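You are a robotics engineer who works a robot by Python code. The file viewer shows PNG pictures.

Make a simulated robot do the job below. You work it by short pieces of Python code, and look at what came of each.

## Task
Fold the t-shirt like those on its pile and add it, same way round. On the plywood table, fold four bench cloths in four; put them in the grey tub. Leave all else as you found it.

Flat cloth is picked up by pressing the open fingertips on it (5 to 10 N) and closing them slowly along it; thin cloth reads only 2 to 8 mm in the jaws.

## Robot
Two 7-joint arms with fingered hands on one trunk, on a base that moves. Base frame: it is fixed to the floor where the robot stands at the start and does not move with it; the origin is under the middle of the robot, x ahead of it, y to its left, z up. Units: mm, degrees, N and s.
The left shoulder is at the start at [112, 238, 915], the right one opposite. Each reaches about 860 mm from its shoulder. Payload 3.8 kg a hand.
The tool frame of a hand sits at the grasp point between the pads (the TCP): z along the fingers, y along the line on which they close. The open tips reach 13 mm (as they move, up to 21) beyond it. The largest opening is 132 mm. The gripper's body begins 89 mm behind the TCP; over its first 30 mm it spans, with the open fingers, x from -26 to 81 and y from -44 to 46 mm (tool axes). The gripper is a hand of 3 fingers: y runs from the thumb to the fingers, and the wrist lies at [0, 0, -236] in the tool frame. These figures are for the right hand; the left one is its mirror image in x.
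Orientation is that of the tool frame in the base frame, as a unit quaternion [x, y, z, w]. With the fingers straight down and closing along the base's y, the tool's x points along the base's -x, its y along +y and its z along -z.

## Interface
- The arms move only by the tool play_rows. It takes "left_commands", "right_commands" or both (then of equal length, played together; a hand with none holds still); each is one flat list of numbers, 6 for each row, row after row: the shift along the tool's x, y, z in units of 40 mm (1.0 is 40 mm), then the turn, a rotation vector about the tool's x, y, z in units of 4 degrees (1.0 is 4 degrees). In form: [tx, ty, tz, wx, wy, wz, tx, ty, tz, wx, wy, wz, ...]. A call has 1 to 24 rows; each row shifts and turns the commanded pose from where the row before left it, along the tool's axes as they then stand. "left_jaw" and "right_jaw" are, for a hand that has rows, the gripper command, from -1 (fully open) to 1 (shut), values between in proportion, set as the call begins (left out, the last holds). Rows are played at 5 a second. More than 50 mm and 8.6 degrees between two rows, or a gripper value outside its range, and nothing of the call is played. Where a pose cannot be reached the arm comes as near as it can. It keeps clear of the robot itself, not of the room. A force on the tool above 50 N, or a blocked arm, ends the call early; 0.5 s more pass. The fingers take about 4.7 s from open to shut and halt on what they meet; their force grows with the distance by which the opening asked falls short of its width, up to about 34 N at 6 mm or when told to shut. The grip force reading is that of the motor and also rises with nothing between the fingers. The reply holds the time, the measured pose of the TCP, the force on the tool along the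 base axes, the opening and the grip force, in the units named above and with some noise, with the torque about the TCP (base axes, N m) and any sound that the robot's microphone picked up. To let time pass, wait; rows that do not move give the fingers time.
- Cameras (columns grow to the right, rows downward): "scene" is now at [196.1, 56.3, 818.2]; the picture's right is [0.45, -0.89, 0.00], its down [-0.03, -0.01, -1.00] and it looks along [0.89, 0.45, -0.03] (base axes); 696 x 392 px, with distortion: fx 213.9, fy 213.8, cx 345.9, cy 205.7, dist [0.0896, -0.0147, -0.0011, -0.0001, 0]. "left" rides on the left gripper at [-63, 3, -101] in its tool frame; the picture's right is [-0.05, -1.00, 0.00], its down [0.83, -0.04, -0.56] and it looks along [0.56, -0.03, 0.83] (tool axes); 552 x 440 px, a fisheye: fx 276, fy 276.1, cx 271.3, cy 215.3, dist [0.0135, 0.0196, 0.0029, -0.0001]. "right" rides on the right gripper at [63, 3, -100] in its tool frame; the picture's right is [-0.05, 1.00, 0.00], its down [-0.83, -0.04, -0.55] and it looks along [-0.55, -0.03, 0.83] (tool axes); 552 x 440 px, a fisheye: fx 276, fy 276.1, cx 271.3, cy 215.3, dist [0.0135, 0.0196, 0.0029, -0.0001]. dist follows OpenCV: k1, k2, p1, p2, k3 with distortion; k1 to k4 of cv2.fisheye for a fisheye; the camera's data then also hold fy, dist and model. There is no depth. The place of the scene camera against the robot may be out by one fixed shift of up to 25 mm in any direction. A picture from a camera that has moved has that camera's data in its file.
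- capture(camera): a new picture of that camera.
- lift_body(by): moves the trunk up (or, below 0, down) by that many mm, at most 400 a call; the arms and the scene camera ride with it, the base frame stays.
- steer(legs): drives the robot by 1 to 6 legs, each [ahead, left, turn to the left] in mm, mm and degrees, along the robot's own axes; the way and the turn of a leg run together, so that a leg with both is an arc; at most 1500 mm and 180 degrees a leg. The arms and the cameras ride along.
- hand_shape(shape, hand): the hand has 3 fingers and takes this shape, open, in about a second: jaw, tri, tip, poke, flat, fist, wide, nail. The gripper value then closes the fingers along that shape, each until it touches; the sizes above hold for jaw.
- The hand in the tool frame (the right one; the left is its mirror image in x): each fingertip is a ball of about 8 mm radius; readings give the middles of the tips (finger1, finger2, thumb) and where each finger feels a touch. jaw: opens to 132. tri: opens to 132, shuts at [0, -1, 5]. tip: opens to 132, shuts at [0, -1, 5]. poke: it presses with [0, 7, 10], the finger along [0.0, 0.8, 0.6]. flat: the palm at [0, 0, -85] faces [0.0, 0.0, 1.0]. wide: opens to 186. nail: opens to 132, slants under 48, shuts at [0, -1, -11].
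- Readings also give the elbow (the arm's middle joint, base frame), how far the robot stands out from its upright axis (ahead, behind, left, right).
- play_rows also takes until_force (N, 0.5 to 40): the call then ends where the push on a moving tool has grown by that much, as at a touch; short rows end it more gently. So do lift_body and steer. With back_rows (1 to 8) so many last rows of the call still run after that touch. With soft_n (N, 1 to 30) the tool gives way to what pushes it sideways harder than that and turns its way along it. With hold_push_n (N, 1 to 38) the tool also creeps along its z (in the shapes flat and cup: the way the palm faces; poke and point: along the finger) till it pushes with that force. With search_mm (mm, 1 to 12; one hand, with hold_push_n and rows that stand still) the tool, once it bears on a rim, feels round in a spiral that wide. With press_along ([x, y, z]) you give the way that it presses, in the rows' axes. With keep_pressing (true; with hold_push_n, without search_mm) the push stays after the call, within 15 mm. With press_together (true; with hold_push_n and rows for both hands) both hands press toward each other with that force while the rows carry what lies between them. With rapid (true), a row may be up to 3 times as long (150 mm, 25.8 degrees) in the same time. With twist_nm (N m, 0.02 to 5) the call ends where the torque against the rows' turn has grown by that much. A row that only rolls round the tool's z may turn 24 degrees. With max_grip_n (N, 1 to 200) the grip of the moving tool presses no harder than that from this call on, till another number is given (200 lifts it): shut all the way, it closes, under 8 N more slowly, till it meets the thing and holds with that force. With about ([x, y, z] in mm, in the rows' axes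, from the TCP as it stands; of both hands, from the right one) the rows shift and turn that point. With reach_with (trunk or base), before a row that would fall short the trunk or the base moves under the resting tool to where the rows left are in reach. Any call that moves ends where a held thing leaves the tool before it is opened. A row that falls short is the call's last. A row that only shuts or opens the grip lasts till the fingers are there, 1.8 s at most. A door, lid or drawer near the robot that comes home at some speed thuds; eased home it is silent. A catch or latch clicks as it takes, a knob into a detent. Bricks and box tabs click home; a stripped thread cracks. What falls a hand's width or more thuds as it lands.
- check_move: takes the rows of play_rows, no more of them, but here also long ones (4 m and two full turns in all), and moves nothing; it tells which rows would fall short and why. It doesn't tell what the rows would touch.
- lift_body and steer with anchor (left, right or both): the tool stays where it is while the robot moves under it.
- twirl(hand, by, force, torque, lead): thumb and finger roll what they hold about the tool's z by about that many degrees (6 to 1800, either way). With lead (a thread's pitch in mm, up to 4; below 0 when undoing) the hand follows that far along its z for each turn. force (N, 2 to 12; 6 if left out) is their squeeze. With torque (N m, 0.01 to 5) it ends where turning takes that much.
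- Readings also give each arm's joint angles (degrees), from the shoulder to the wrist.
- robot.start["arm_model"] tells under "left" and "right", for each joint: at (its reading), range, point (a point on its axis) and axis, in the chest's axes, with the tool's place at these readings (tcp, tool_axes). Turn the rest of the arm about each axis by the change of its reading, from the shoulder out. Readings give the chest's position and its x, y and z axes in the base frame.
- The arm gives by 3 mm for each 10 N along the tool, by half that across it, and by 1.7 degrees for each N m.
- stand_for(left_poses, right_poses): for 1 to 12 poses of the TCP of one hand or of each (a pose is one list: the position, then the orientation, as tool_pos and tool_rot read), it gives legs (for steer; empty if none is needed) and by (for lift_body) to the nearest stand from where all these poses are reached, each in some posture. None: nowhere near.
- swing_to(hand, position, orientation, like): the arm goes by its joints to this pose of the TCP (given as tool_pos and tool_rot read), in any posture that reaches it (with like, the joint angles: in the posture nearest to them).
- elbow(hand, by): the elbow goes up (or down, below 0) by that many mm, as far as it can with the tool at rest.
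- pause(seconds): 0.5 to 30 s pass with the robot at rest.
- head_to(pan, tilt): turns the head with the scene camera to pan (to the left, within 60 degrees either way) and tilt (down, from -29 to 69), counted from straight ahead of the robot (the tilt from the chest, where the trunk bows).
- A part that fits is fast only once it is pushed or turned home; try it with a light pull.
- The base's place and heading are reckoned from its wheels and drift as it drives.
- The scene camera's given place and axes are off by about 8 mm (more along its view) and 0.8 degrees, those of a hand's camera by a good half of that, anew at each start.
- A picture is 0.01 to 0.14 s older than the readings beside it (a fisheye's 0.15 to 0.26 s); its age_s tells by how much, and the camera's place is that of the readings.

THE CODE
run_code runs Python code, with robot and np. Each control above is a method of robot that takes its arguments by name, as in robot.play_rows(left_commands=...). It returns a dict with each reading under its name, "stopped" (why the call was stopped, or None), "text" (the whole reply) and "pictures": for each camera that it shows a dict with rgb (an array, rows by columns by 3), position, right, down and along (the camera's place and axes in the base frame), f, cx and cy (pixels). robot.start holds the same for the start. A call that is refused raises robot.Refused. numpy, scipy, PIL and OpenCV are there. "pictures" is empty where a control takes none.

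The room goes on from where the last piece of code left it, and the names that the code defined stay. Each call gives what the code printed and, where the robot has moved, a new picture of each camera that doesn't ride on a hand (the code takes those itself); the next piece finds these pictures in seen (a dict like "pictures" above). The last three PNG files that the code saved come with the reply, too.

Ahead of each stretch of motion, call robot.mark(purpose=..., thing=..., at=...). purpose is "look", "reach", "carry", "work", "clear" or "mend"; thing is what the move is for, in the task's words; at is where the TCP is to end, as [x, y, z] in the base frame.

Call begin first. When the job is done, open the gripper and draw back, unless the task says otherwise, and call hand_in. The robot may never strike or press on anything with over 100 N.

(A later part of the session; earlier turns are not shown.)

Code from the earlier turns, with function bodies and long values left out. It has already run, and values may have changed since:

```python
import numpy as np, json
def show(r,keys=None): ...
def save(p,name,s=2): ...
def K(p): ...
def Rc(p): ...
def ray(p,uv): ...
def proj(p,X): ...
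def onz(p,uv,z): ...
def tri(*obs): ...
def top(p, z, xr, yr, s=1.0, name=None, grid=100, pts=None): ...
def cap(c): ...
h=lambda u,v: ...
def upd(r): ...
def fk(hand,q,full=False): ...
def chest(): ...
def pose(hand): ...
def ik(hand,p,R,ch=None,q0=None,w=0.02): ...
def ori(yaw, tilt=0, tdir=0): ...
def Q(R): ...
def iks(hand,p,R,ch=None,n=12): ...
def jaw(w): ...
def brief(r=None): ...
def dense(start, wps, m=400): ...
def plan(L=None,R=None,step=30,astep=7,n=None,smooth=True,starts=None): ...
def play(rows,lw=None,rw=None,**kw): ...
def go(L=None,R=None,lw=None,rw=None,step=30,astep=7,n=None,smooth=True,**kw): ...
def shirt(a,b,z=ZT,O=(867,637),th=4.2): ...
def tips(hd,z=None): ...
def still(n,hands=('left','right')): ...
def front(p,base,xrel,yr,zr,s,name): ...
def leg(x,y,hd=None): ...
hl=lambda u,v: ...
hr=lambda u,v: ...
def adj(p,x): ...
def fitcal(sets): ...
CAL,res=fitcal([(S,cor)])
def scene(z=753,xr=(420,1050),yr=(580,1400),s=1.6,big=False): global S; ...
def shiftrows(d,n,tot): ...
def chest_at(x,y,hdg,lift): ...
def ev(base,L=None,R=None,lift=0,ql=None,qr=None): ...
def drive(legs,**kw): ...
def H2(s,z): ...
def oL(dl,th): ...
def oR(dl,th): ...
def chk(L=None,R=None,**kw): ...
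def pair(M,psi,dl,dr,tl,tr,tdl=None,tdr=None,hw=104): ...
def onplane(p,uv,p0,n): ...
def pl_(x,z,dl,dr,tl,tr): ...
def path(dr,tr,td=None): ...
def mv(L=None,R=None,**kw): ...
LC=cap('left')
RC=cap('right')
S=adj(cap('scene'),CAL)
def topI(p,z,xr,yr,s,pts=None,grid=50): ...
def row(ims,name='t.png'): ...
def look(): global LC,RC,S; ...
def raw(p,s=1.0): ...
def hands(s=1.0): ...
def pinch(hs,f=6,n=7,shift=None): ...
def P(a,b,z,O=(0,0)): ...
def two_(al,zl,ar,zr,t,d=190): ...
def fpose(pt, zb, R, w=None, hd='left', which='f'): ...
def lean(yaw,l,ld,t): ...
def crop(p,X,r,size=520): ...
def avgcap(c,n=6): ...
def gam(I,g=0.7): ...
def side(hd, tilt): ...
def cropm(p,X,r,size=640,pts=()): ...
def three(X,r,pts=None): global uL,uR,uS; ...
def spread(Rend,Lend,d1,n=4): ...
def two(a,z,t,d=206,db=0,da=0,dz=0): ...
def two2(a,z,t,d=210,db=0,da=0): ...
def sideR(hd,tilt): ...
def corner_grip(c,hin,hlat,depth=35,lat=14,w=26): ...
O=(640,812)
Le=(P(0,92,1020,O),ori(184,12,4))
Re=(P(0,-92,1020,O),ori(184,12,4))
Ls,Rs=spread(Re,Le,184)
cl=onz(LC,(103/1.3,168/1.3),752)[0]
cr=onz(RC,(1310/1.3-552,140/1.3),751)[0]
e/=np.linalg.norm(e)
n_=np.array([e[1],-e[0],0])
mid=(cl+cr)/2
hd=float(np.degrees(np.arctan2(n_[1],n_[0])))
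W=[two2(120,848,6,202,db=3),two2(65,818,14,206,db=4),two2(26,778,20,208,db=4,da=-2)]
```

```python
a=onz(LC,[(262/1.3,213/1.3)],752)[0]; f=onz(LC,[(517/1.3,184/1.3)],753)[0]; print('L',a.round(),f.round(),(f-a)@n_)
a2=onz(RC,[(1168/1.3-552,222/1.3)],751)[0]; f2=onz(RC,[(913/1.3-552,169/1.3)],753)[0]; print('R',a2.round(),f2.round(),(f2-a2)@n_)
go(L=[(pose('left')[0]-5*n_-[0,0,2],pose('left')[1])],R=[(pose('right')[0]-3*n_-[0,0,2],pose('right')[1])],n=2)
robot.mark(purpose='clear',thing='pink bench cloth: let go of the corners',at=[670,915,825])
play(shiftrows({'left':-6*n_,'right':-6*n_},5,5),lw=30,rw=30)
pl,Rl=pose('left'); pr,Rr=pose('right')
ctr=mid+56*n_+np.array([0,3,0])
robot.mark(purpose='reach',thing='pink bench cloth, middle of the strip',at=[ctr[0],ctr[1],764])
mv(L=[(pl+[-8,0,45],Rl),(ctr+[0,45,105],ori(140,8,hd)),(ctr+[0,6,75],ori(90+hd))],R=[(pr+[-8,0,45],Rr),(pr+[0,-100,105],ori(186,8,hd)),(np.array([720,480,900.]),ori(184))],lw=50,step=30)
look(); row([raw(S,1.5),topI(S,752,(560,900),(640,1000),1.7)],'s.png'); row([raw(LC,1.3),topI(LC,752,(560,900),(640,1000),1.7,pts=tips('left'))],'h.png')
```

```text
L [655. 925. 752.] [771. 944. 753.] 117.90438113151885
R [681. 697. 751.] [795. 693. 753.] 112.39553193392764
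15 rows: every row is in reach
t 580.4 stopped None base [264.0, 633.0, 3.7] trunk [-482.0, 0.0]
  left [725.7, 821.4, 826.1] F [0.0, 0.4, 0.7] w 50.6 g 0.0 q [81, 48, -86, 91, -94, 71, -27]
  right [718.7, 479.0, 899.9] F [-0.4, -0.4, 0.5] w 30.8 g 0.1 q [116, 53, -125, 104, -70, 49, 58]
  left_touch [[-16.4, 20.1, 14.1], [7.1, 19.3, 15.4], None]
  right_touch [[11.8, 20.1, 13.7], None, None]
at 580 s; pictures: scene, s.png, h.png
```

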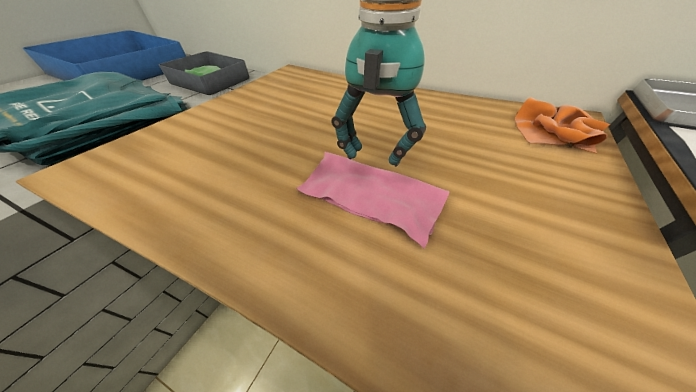

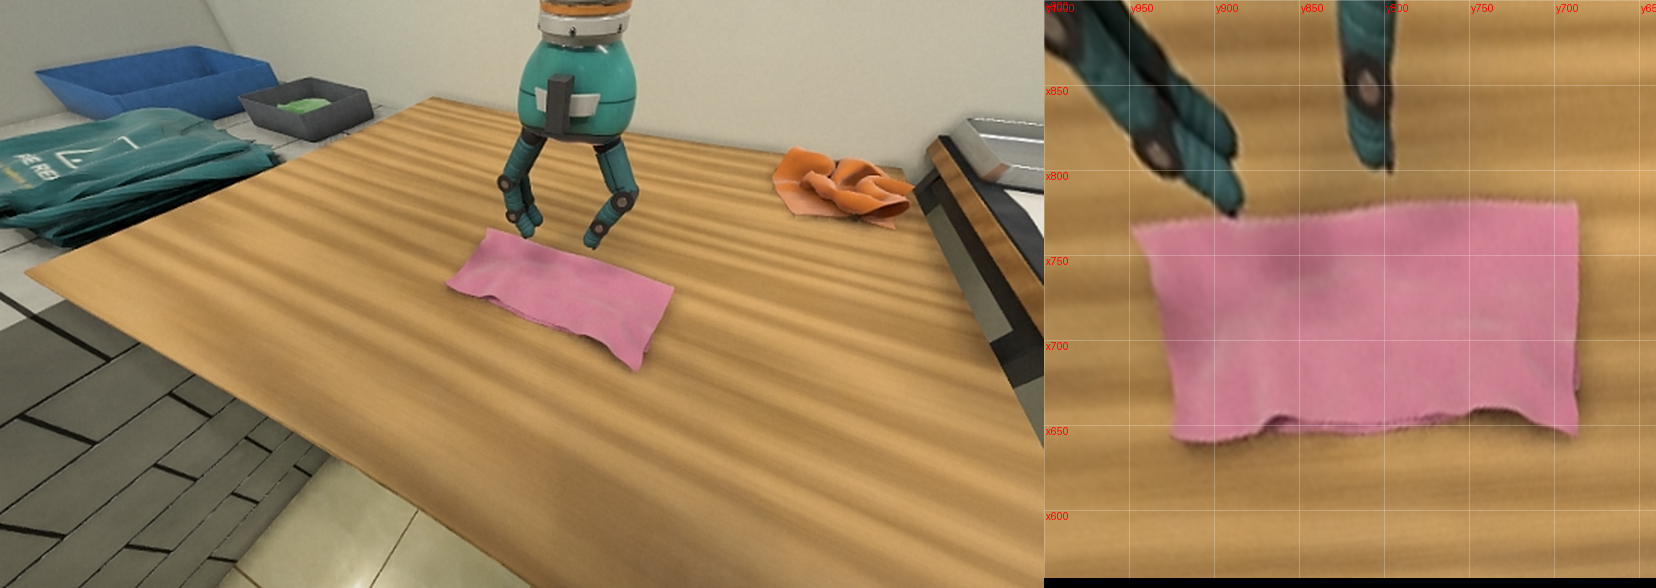

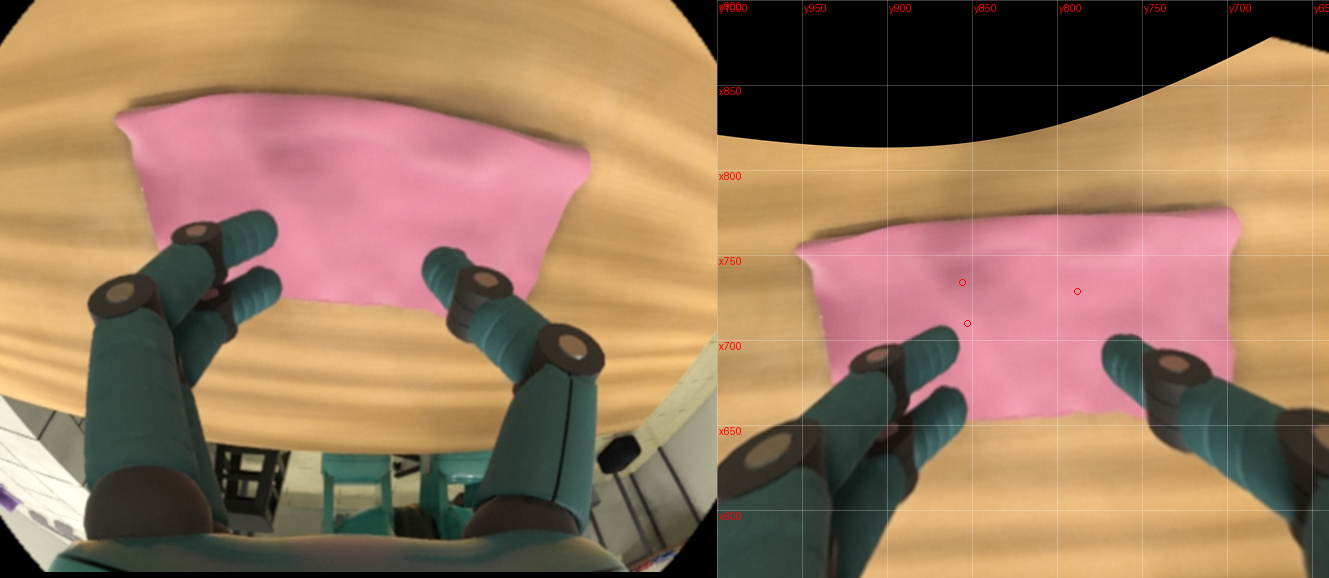

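```python
hd=4.0
go(L=[((714.5,822,768),ori(90+hd))],step=18); brief()
robot.mark(purpose='work',thing='pink bench cloth: second fold',at=[714,822,764])
pinch(('left',),f=7,n=9)
look(); row([raw(LC,1.3),crop(S,(714,820,770),150,572)],'h.png')
```

```text
t 581.6 stopped None base [264.0, 632.9, 3.7] trunk [-482.0, 0.0]
  left [714.9, 821.5, 768.2] F [0.0, 0.5, 0.6] w 50.6 g 0.0 q [76, 46, -89, 89, -100, 66, -28]
  right [718.7, 479.3, 899.9] F [-0.5, -0.4, 0.7] w 30.8 g 0.1 q [116, 53, -125, 104, -70, 49, 58]
  left_touch [[-16.4, 20.1, 14.1], [7.1, 19.3, 15.4], None]
  right_touch [[11.8, 20.1, 13.7], None, None]
touch [('left', 764.0, 7.2)]
t 587.6 stopped None base [264.0, 632.9, 3.7] trunk [-482.0, 0.0]
  left [715.3, 820.6, 763.9] F [-0.2, 0.6, 6.5] w 0.0 g 34.1 q [76, 45, -89, 88, -100, 65, -28]
  right [718.5, 479.4, 900.0] F [-0.3, -0.7, 0.5] w 30.8 g 0.0 q [116, 53, -125, 104, -70, 49, 58]
  left_touch [[-16.4, 20.1, 14.1], [7.1, 19.3, 15.4], None]
  right_touch [[11.8, 20.1, 13.7], None, None]
at 588 s; pictures: scene, h.png
```

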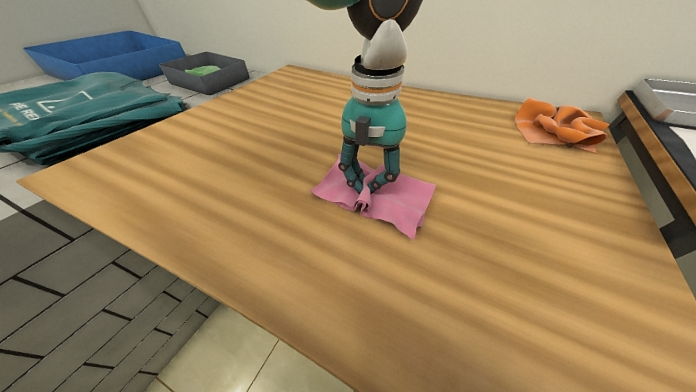

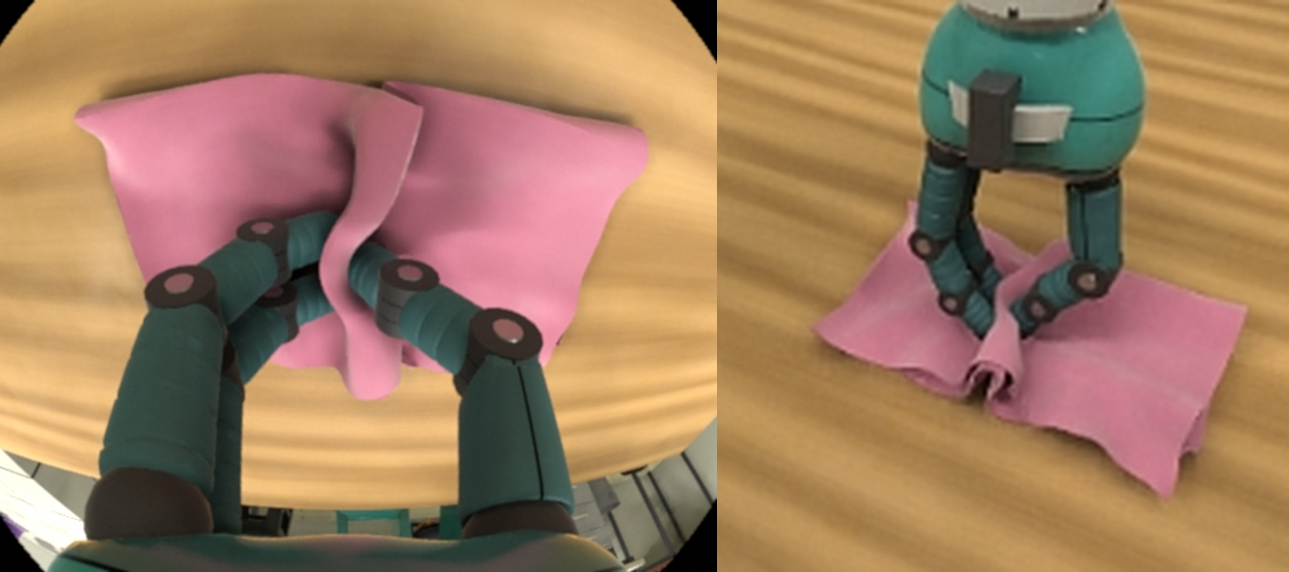

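```python
mv(L=[((719,825,830),ori(90+hd)),((765,850,892),ori(140,15,4)),((820,880,885),ori(184,42,4))],step=22,astep=7)
look(); row([raw(LC,1.3),crop(S,(820,880,830),150,572)],'h.png')
```

```text
18 rows: every row is in reach
t 591.7 stopped None base [264.0, 632.9, 3.7] trunk [-482.0, 0.0]
  left [820.1, 880.0, 882.3] F [0.5, 0.5, 0.4] w 0.0 g 34.2 q [68, 59, -75, 107, -146, 62, 79]
  right [718.8, 479.6, 900.1] F [-0.6, -0.5, 0.2] w 30.8 g 0.0 q [116, 53, -125, 104, -70, 49, 58]
  left_touch [[-16.4, 20.1, 14.1], [7.1, 19.3, 15.4], None]
  right_touch [[11.8, 20.1, 13.7], None, None]
at 593 s; pictures: scene, h.png
```

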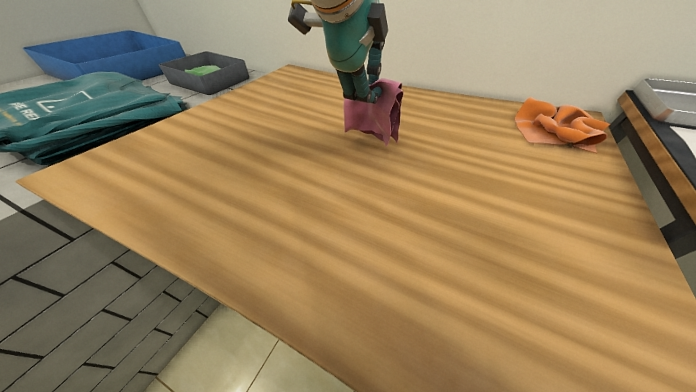

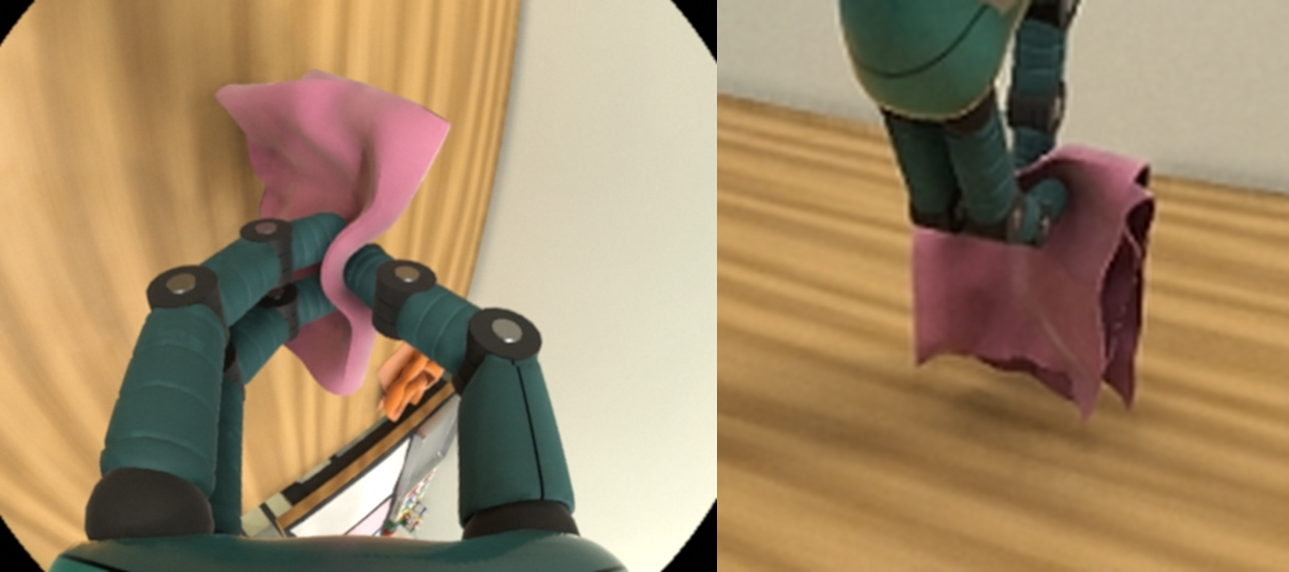

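```python
mv(L=[((805,879,853),ori(184,44,4)),((765,877,826),ori(184,42,4)),((718,876,800),ori(184,35,4)),((675,876,784),ori(184,26,4))],step=15)
La=avgcap('left',2); Sa=adj(avgcap('scene',2),CAL); Ra=avgcap('right',2); three(np.array([720,878,770.]),100,[])
```

```text
13 rows: every row is in reach
t 596.1 stopped None base [264.0, 632.9, 3.7] trunk [-482.0, 0.0]
  left [674.4, 875.1, 784.0] F [0.3, 0.5, 0.3] w 0.0 g 34.1 q [58, 62, -80, 120, -145, 67, 85]
  right [718.9, 479.6, 900.3] F [0.0, -0.5, 0.5] w 30.8 g 0.1 q [116, 53, -125, 104, -70, 49, 58]
  left_touch [[-16.4, 20.1, 14.1], [7.1, 19.3, 15.4], None]
  right_touch [[11.8, 20.1, 13.7], None, None]
at 596 s; pictures: scene, c.png
```

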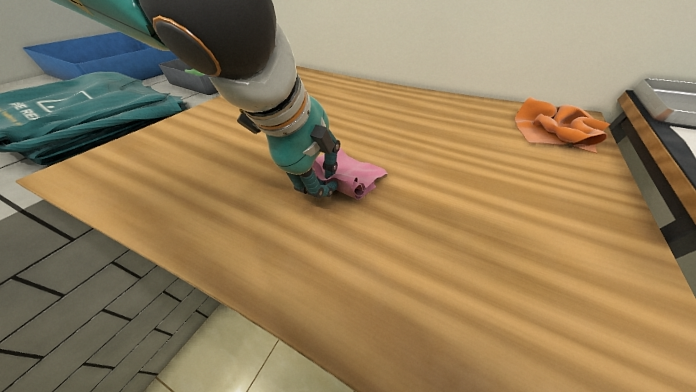

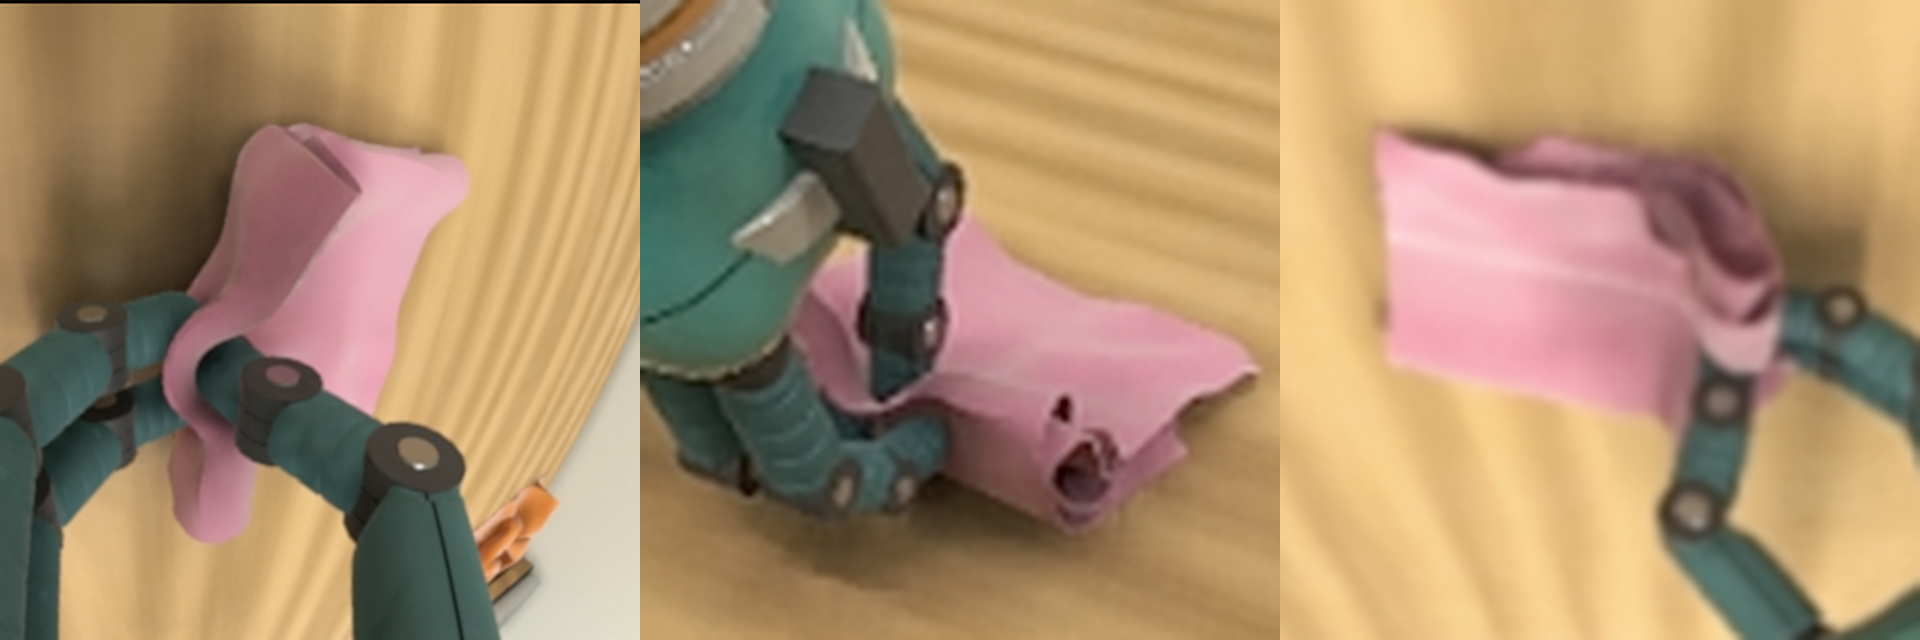

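```python
robot.mark(purpose='clear',thing='pink bench cloth: let the fold settle',at=[660,875,830])
play(shiftrows({'left':[-20,0,0]},5,5),lw=34)
La=avgcap('left',1); Sa=adj(avgcap('scene',1),CAL); Ra=avgcap('right',1); three(np.array([710,878,770.]),100,[])
```

```text
at 598 s; pictures: scene, c.png
```

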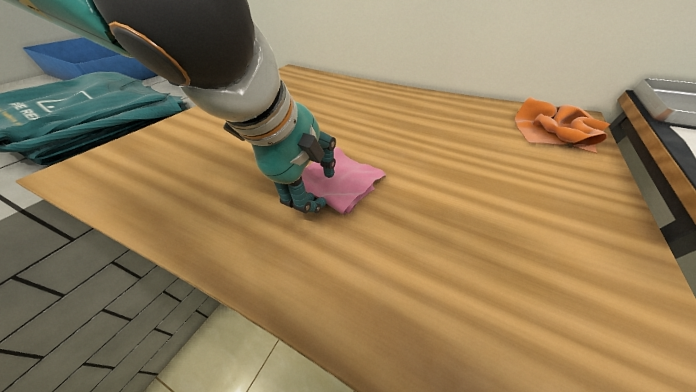

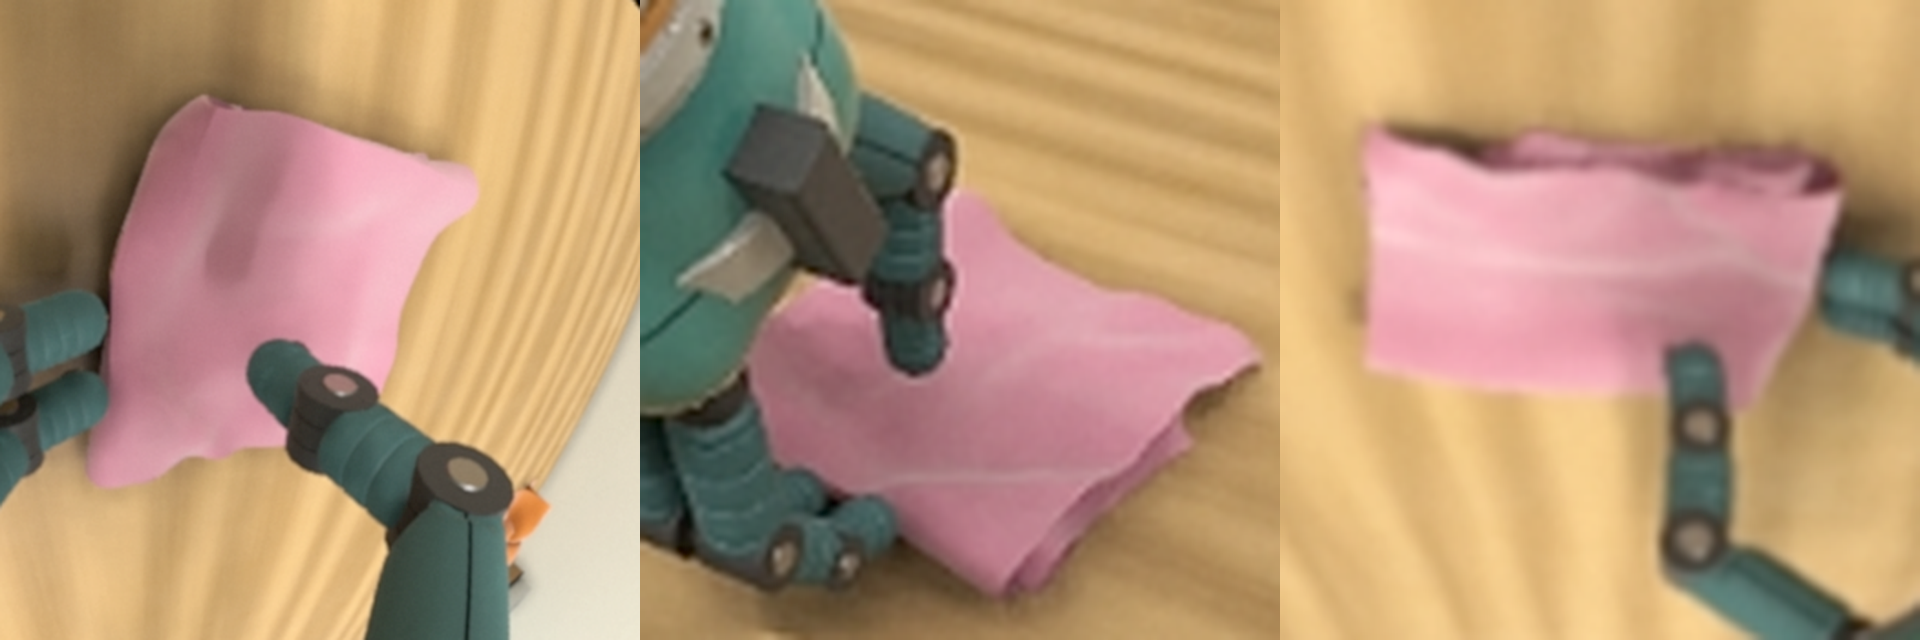

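```python
mv(L=[((655,875,805),ori(184,14,4)),((665,876,822),ori(184))],lw=28,step=18)
La=avgcap('left',2); Sa=adj(avgcap('scene',3),CAL); Ra=avgcap('right',3); three(np.array([720,878,760.]),110,[])
row([topI(p,755,(610,840),(760,1000),2.5,pts=tips('left')) for p in (La,Sa,Ra)],'t.png')
```

```text
4 rows: every row is in reach
t 599.1 stopped None base [264.0, 632.9, 3.7] trunk [-482.0, 0.0]
  left [665.2, 875.9, 822.4] F [0.3, 0.7, 0.3] w 28.2 g 0.1 q [70, 60, -77, 107, -102, 75, 63]
  right [719.0, 479.5, 900.2] F [-0.4, -0.7, 0.6] w 30.8 g 0.1 q [116, 53, -125, 104, -70, 49, 58]
  left_touch [[-16.4, 20.1, 14.1], [7.1, 19.3, 15.4], None]
  right_touch [[11.8, 20.1, 13.7], None, None]
at 599 s; pictures: scene, c.png, t.png
```

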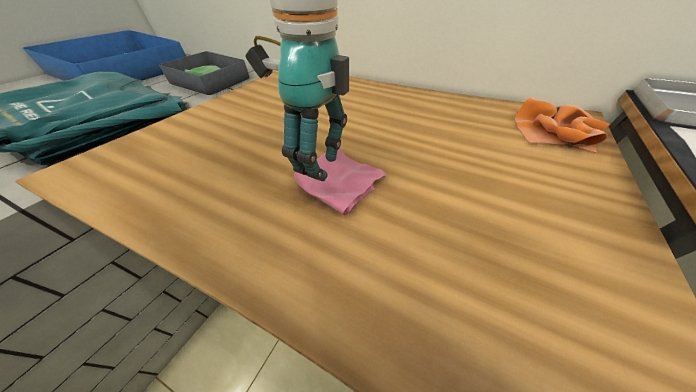

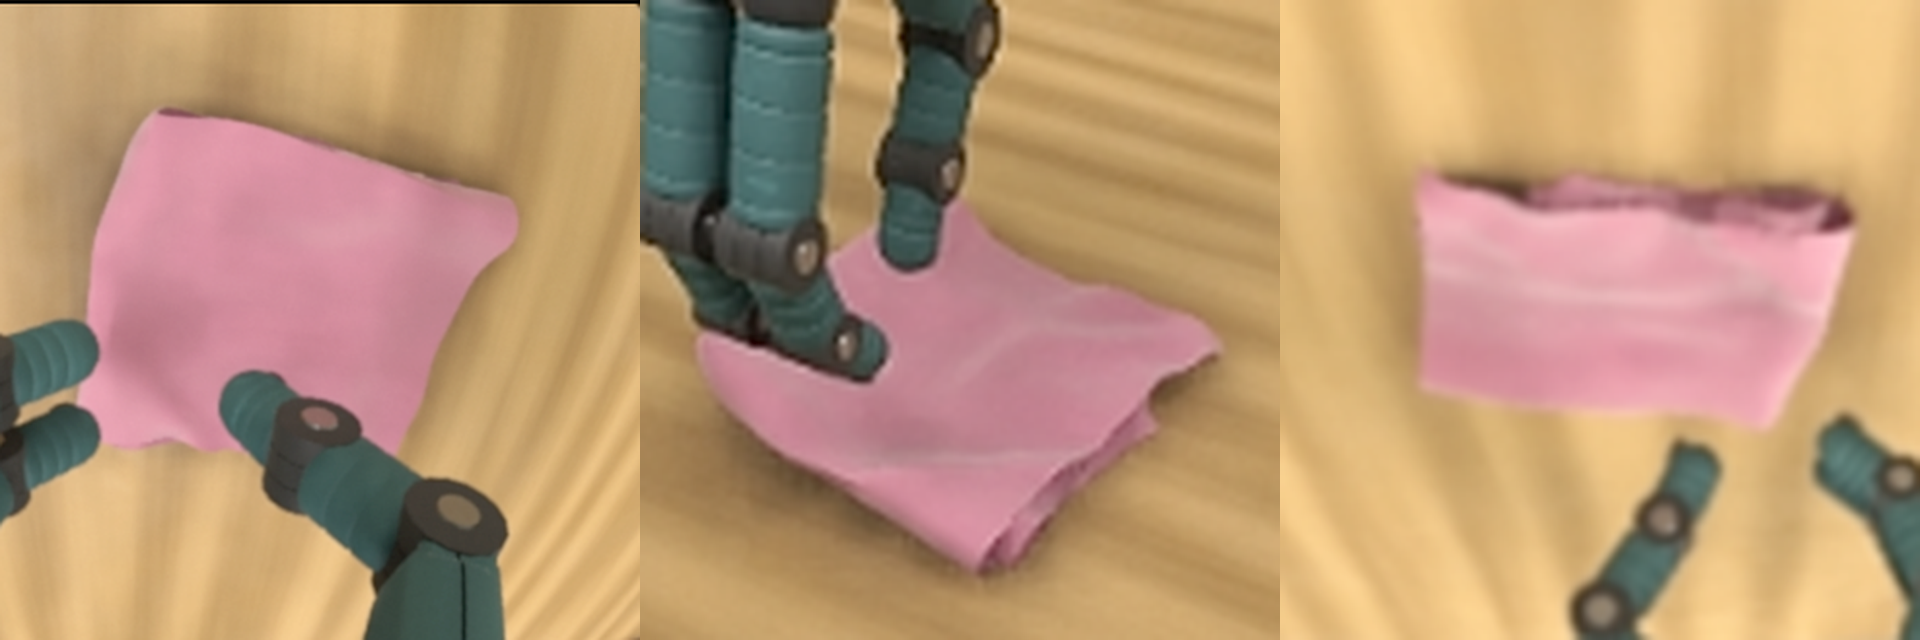

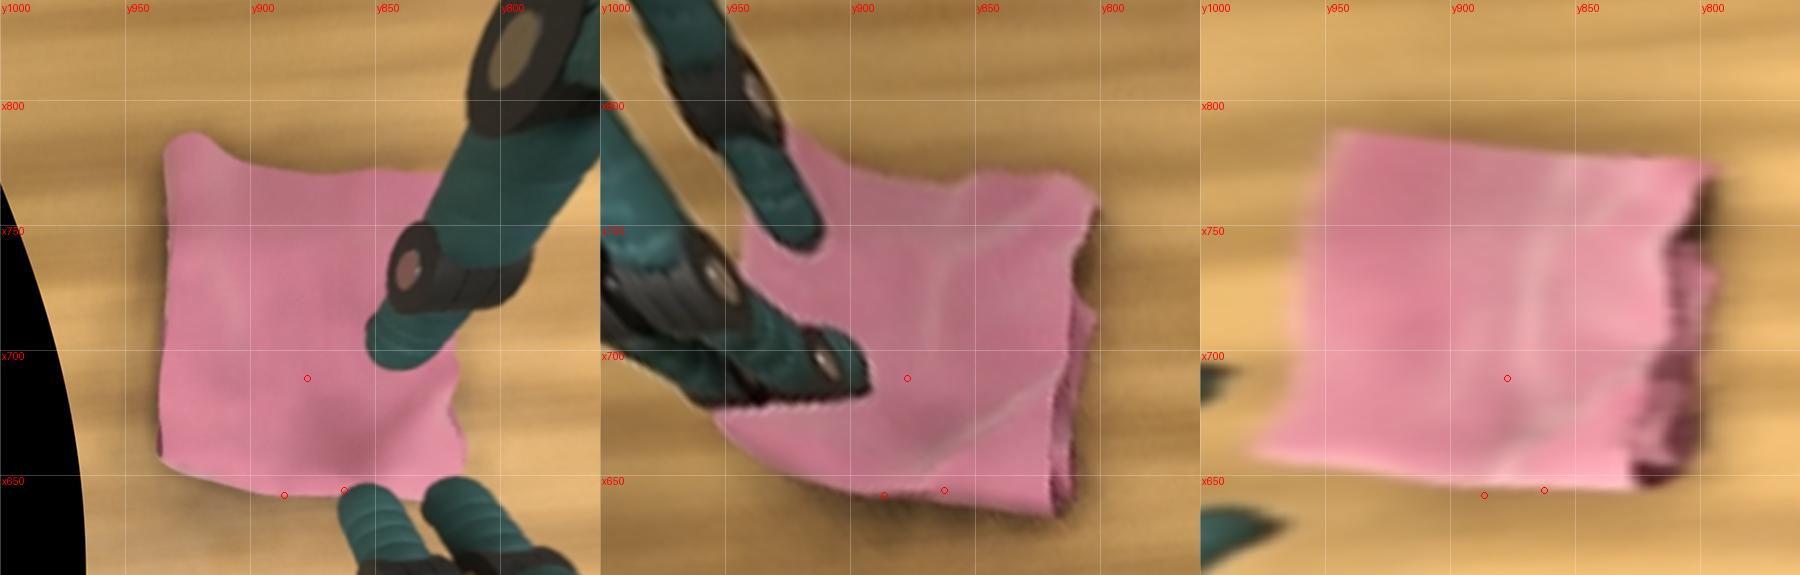

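```python
robot.mark(purpose='reach',thing='folded pink bench cloth',at=[664,875,765])
go(L=[((664,874,769),ori(180))],lw=32,step=14); brief()
pinch(('left',),f=7,n=7)
robot.mark(purpose='carry',thing='pink bench cloth to the grey tub',at=[945,1621,765])
mv(L=[((680,877,815),ori(181,5,4)),((740,895,908),ori(184,28,8))],step=22)
La=avgcap('left',2); Sa=adj(avgcap('scene',2),CAL); Ra=avgcap('right',2); three(np.array([745,895,850.]),110,[])
```

```text
t 600.2 stopped None base [264.0, 632.9, 3.7] trunk [-482.0, 0.0]
  left [663.8, 874.2, 768.5] F [0.1, 0.7, 0.4] w 32.0 g 0.1 q [66, 56, -80, 102, -107, 70, 58]
  right [718.9, 479.5, 900.5] F [-0.4, -0.8, 0.5] w 30.8 g 0.0 q [116, 53, -125, 104, -70, 49, 58]
  left_touch [[-16.4, 20.1, 14.1], [7.1, 19.3, 15.4], None]
  right_touch [[11.8, 20.1, 13.7], None, None]
touch [('left', 763.8, 9.6)]
t 605.1 stopped None base [264.0, 632.9, 3.7] trunk [-482.0, 0.0]
  left [665.3, 873.9, 762.9] F [0.4, 0.3, 6.8] w 3.8 g 33.9 q [65, 56, -80, 101, -108, 70, 58]
  right [718.6, 479.4, 900.4] F [-0.5, -0.7, 0.6] w 30.8 g 0.0 q [116, 53, -125, 104, -70, 49, 58]
  left_touch [[-16.4, 20.1, 14.1], [7.1, 19.3, 15.4], None]
  right_touch [[11.8, 20.1, 13.7], None, None]
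8 rows: every row is in reach
t 607.2 stopped None base [264.0, 632.9, 3.7] trunk [-481.0, 0.0]
  left [739.7, 896.2, 904.4] F [0.2, 0.4, 0.3] w 4.0 g 34.2 q [72, 68, -74, 119, -126, 71, 74]
  right [719.0, 479.5, 900.6] F [-0.5, -0.6, 0.5] w 30.8 g 0.0 q [116, 53, -125, 104, -70, 49, 58]
  left_touch [[-16.4, 20.1, 14.1], [7.1, 19.3, 15.4], None]
  right_touch [[11.8, 20.1, 13.7], None, None]
at 609 s; pictures: scene, c.png
```

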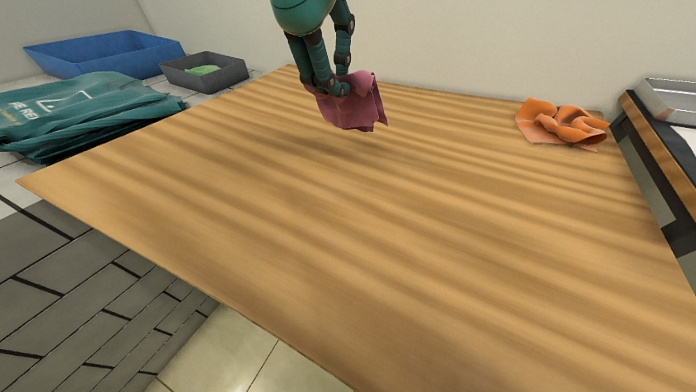

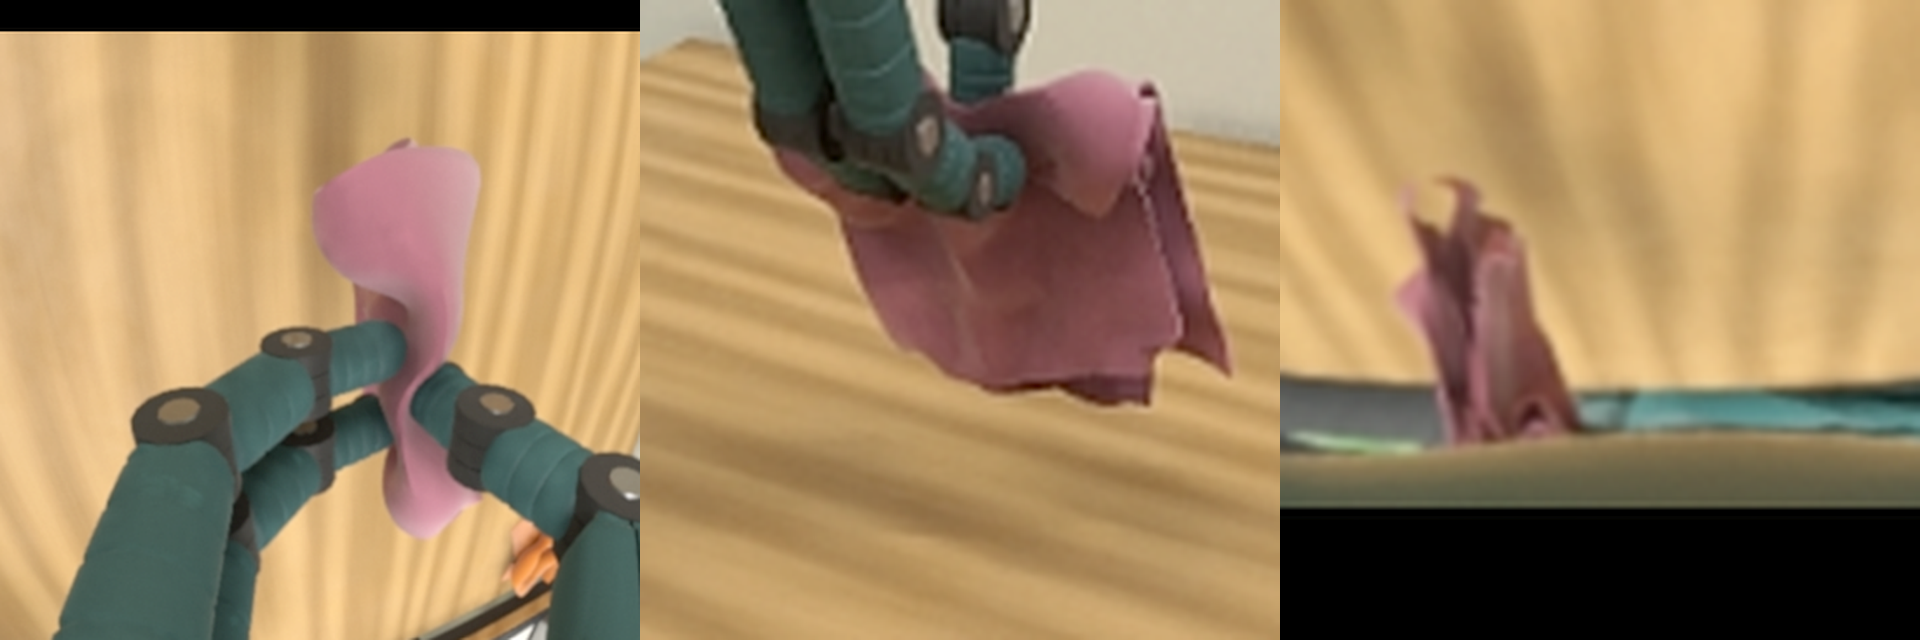

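```python
drive([leg(308,1026,3.5)])
r=upd(robot.lift_body(by=-80,anchor='both')); brief()
r=upd(robot.head_to(pan=35,tilt=22))
mv(L=[((890,1450,915),ori(187,34,15)),((1000,1622,870),ori(186,40,15))],step=35)
look(); row([raw(LC,1.5),crop(S,(1000,1620,790),200,660)],'h.png'); row([topI(LC,747,(850,1150),(1480,1800),1.8),topI(LC,715,(850,1150),(1480,1800),1.8)],'t.png')
```

```text
t 613.0 stopped None base [309.7, 1018.5, 3.3] trunk [-481.0, 1.0]
  left [786.7, 1278.2, 903.9] F [0.3, 0.6, 0.3] w 4.0 g 33.5 q [72, 68, -74, 118, -126, 71, 74]
  right [762.7, 862.2, 900.3] F [0.0, -0.7, 0.6] w 30.8 g 0.2 q [116, 53, -125, 104, -70, 49, 58]
  left_touch [[-16.4, 20.1, 14.1], [7.1, 19.3, 15.4], None]
  right_touch [[11.8, 20.1, 13.7], None, None]
t 615.2 stopped None base [309.6, 1018.7, 3.3] trunk [-401.0, 81.0]
  left [786.9, 1279.2, 904.4] F [0.0, 0.6, 0.2] w 4.0 g 34.2 q [90, 81, -60, 132, -114, 82, 76]
  right [762.2, 862.4, 901.1] F [-0.4, -0.5, 0.5] w 30.8 g 0.0 q [144, 69, -122, 118, -69, 61, 64]
  left_touch [[-16.4, 20.1, 14.1], [7.1, 19.3, 15.4], None]
  right_touch [[11.8, 20.1, 13.7], None, None]
12 rows: every row is in reach
t 619.7 stopped None base [309.6, 1018.7, 3.3] trunk [-401.0, 81.0]
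  left [1000.2, 1622.0, 871.6] F [0.3, 0.7, 0.1] w 4.0 g 34.0 q [82, 74, -59, 53, -98, 45, 4]
  right [762.2, 862.2, 900.6] F [-0.4, -0.8, 0.5] w 30.8 g 0.1 q [144, 69, -122, 118, -69, 61, 64]
  left_touch [[-16.4, 20.1, 14.1], [7.1, 19.3, 15.4], None]
  right_touch [[11.8, 20.1, 13.7], None, None]
at 621 s; pictures: scene, h.png, t.png
```

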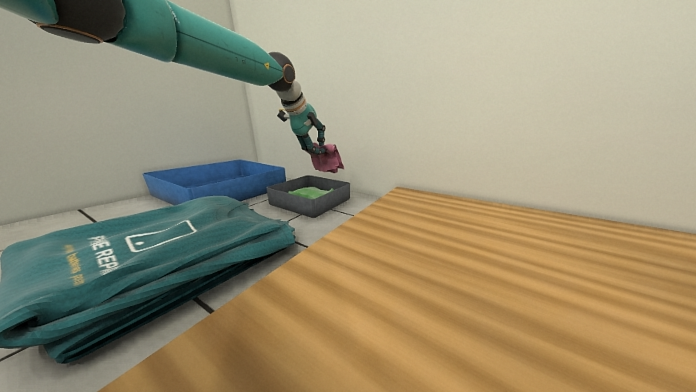

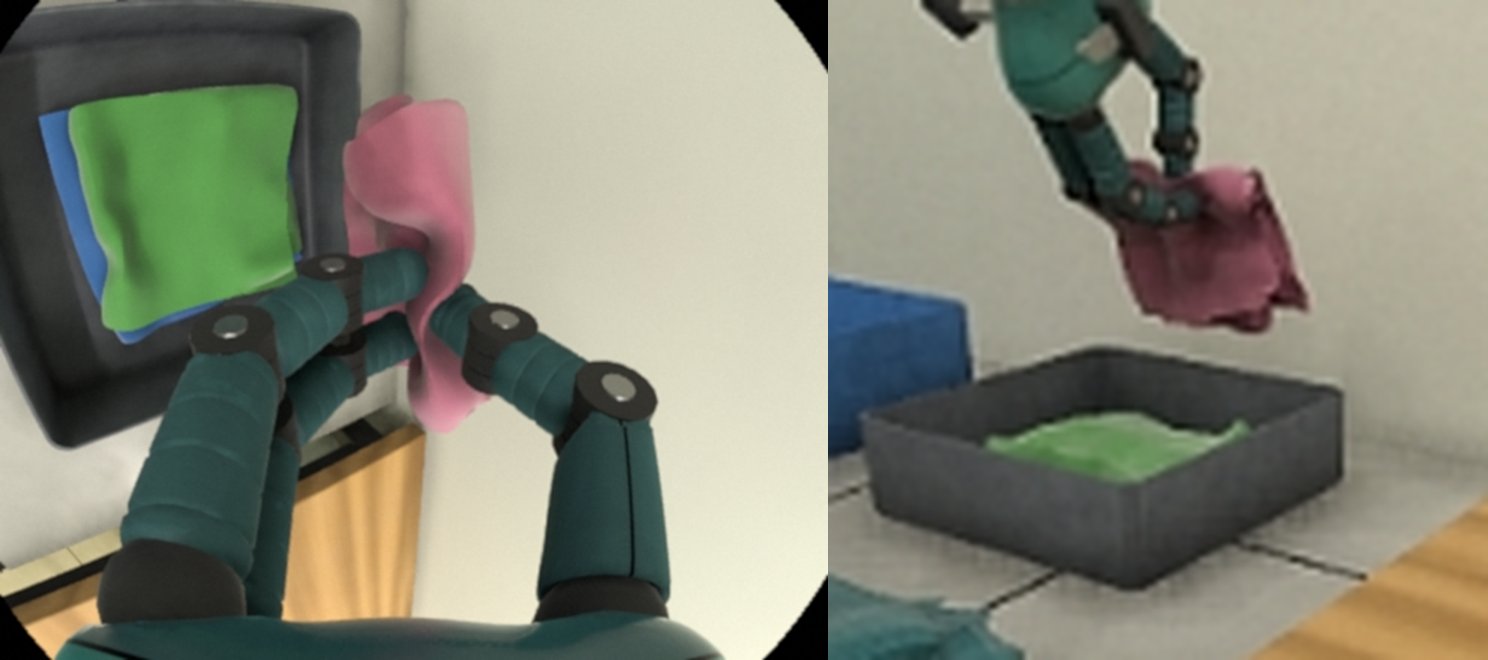

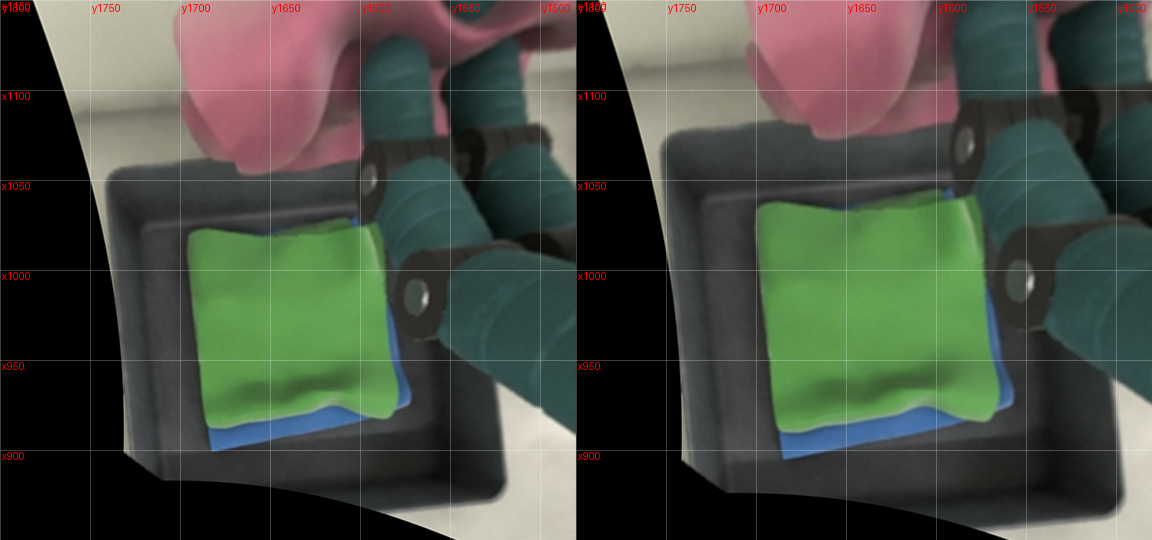

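```python
mv(L=[((990,1634,818),ori(186,40,12)),((964,1632,786),ori(186,38,10)),((938,1630,763),ori(186,32,8))],step=14,astep=4)
look(); row([raw(LC,1.5),crop(S,(990,1620,760),200,660)],'h.png')
```

```text
10 rows: every row is in reach
t 624.2 stopped None base [309.7, 1018.7, 3.3] trunk [-401.0, 81.0]
  left [938.5, 1630.1, 763.4] F [0.4, 0.6, 0.5] w 4.0 g 33.8 q [70, 74, -57, 53, -88, 42, -4]
  right [762.4, 862.3, 900.3] F [-0.4, -0.5, 0.4] w 30.8 g 0.1 q [144, 69, -122, 118, -69, 61, 64]
  left_touch [[-16.4, 20.1, 14.1], [7.1, 19.3, 15.4], None]
  right_touch [[11.8, 20.1, 13.7], None, None]
at 624 s; pictures: scene, h.png
```

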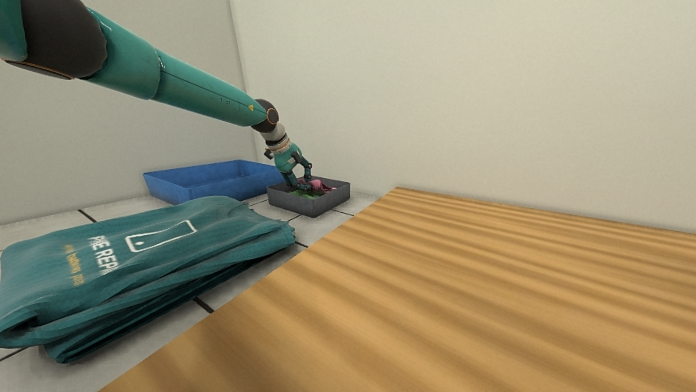

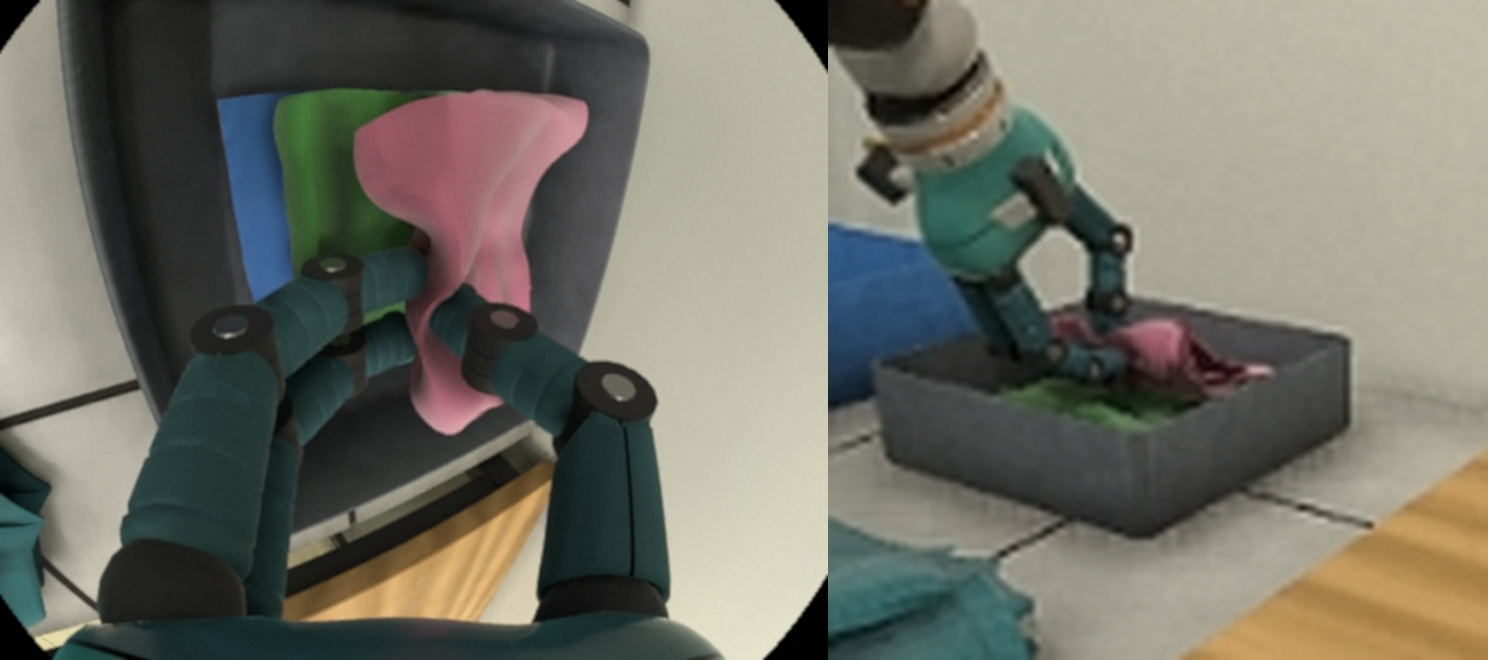

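```python
robot.mark(purpose='clear',thing='pink bench cloth',at=[915,1605,880])
play(shiftrows({'left':[-6,0,3]},4,5),lw=34)
mv(L=[((924,1628,805),ori(185,25,8)),((915,1605,880),ori(185,20,8))],step=25)
look(); row([raw(LC,1.5),topI(LC,728,(850,1150),(1480,1800),2.2)],'h.png'); row([crop(S,(980,1630,740),170,660)],'c.png')
```

```text
5 rows: every row is in reach
t 627.0 stopped None base [309.7, 1018.8, 3.3] trunk [-401.0, 81.0]
  left [915.2, 1605.3, 880.0] F [0.2, 0.8, 0.3] w 35.6 g 0.1 q [84, 81, -58, 59, -89, 69, 0]
  right [762.4, 862.4, 900.2] F [-0.3, -0.5, 0.4] w 30.8 g 0.1 q [144, 69, -122, 118, -69, 61, 64]
  left_touch [[-16.4, 20.1, 14.1], [7.1, 19.3, 15.4], None]
  right_touch [[11.8, 20.1, 13.7], None, None]
at 627 s; pictures: scene, h.png, c.png
```

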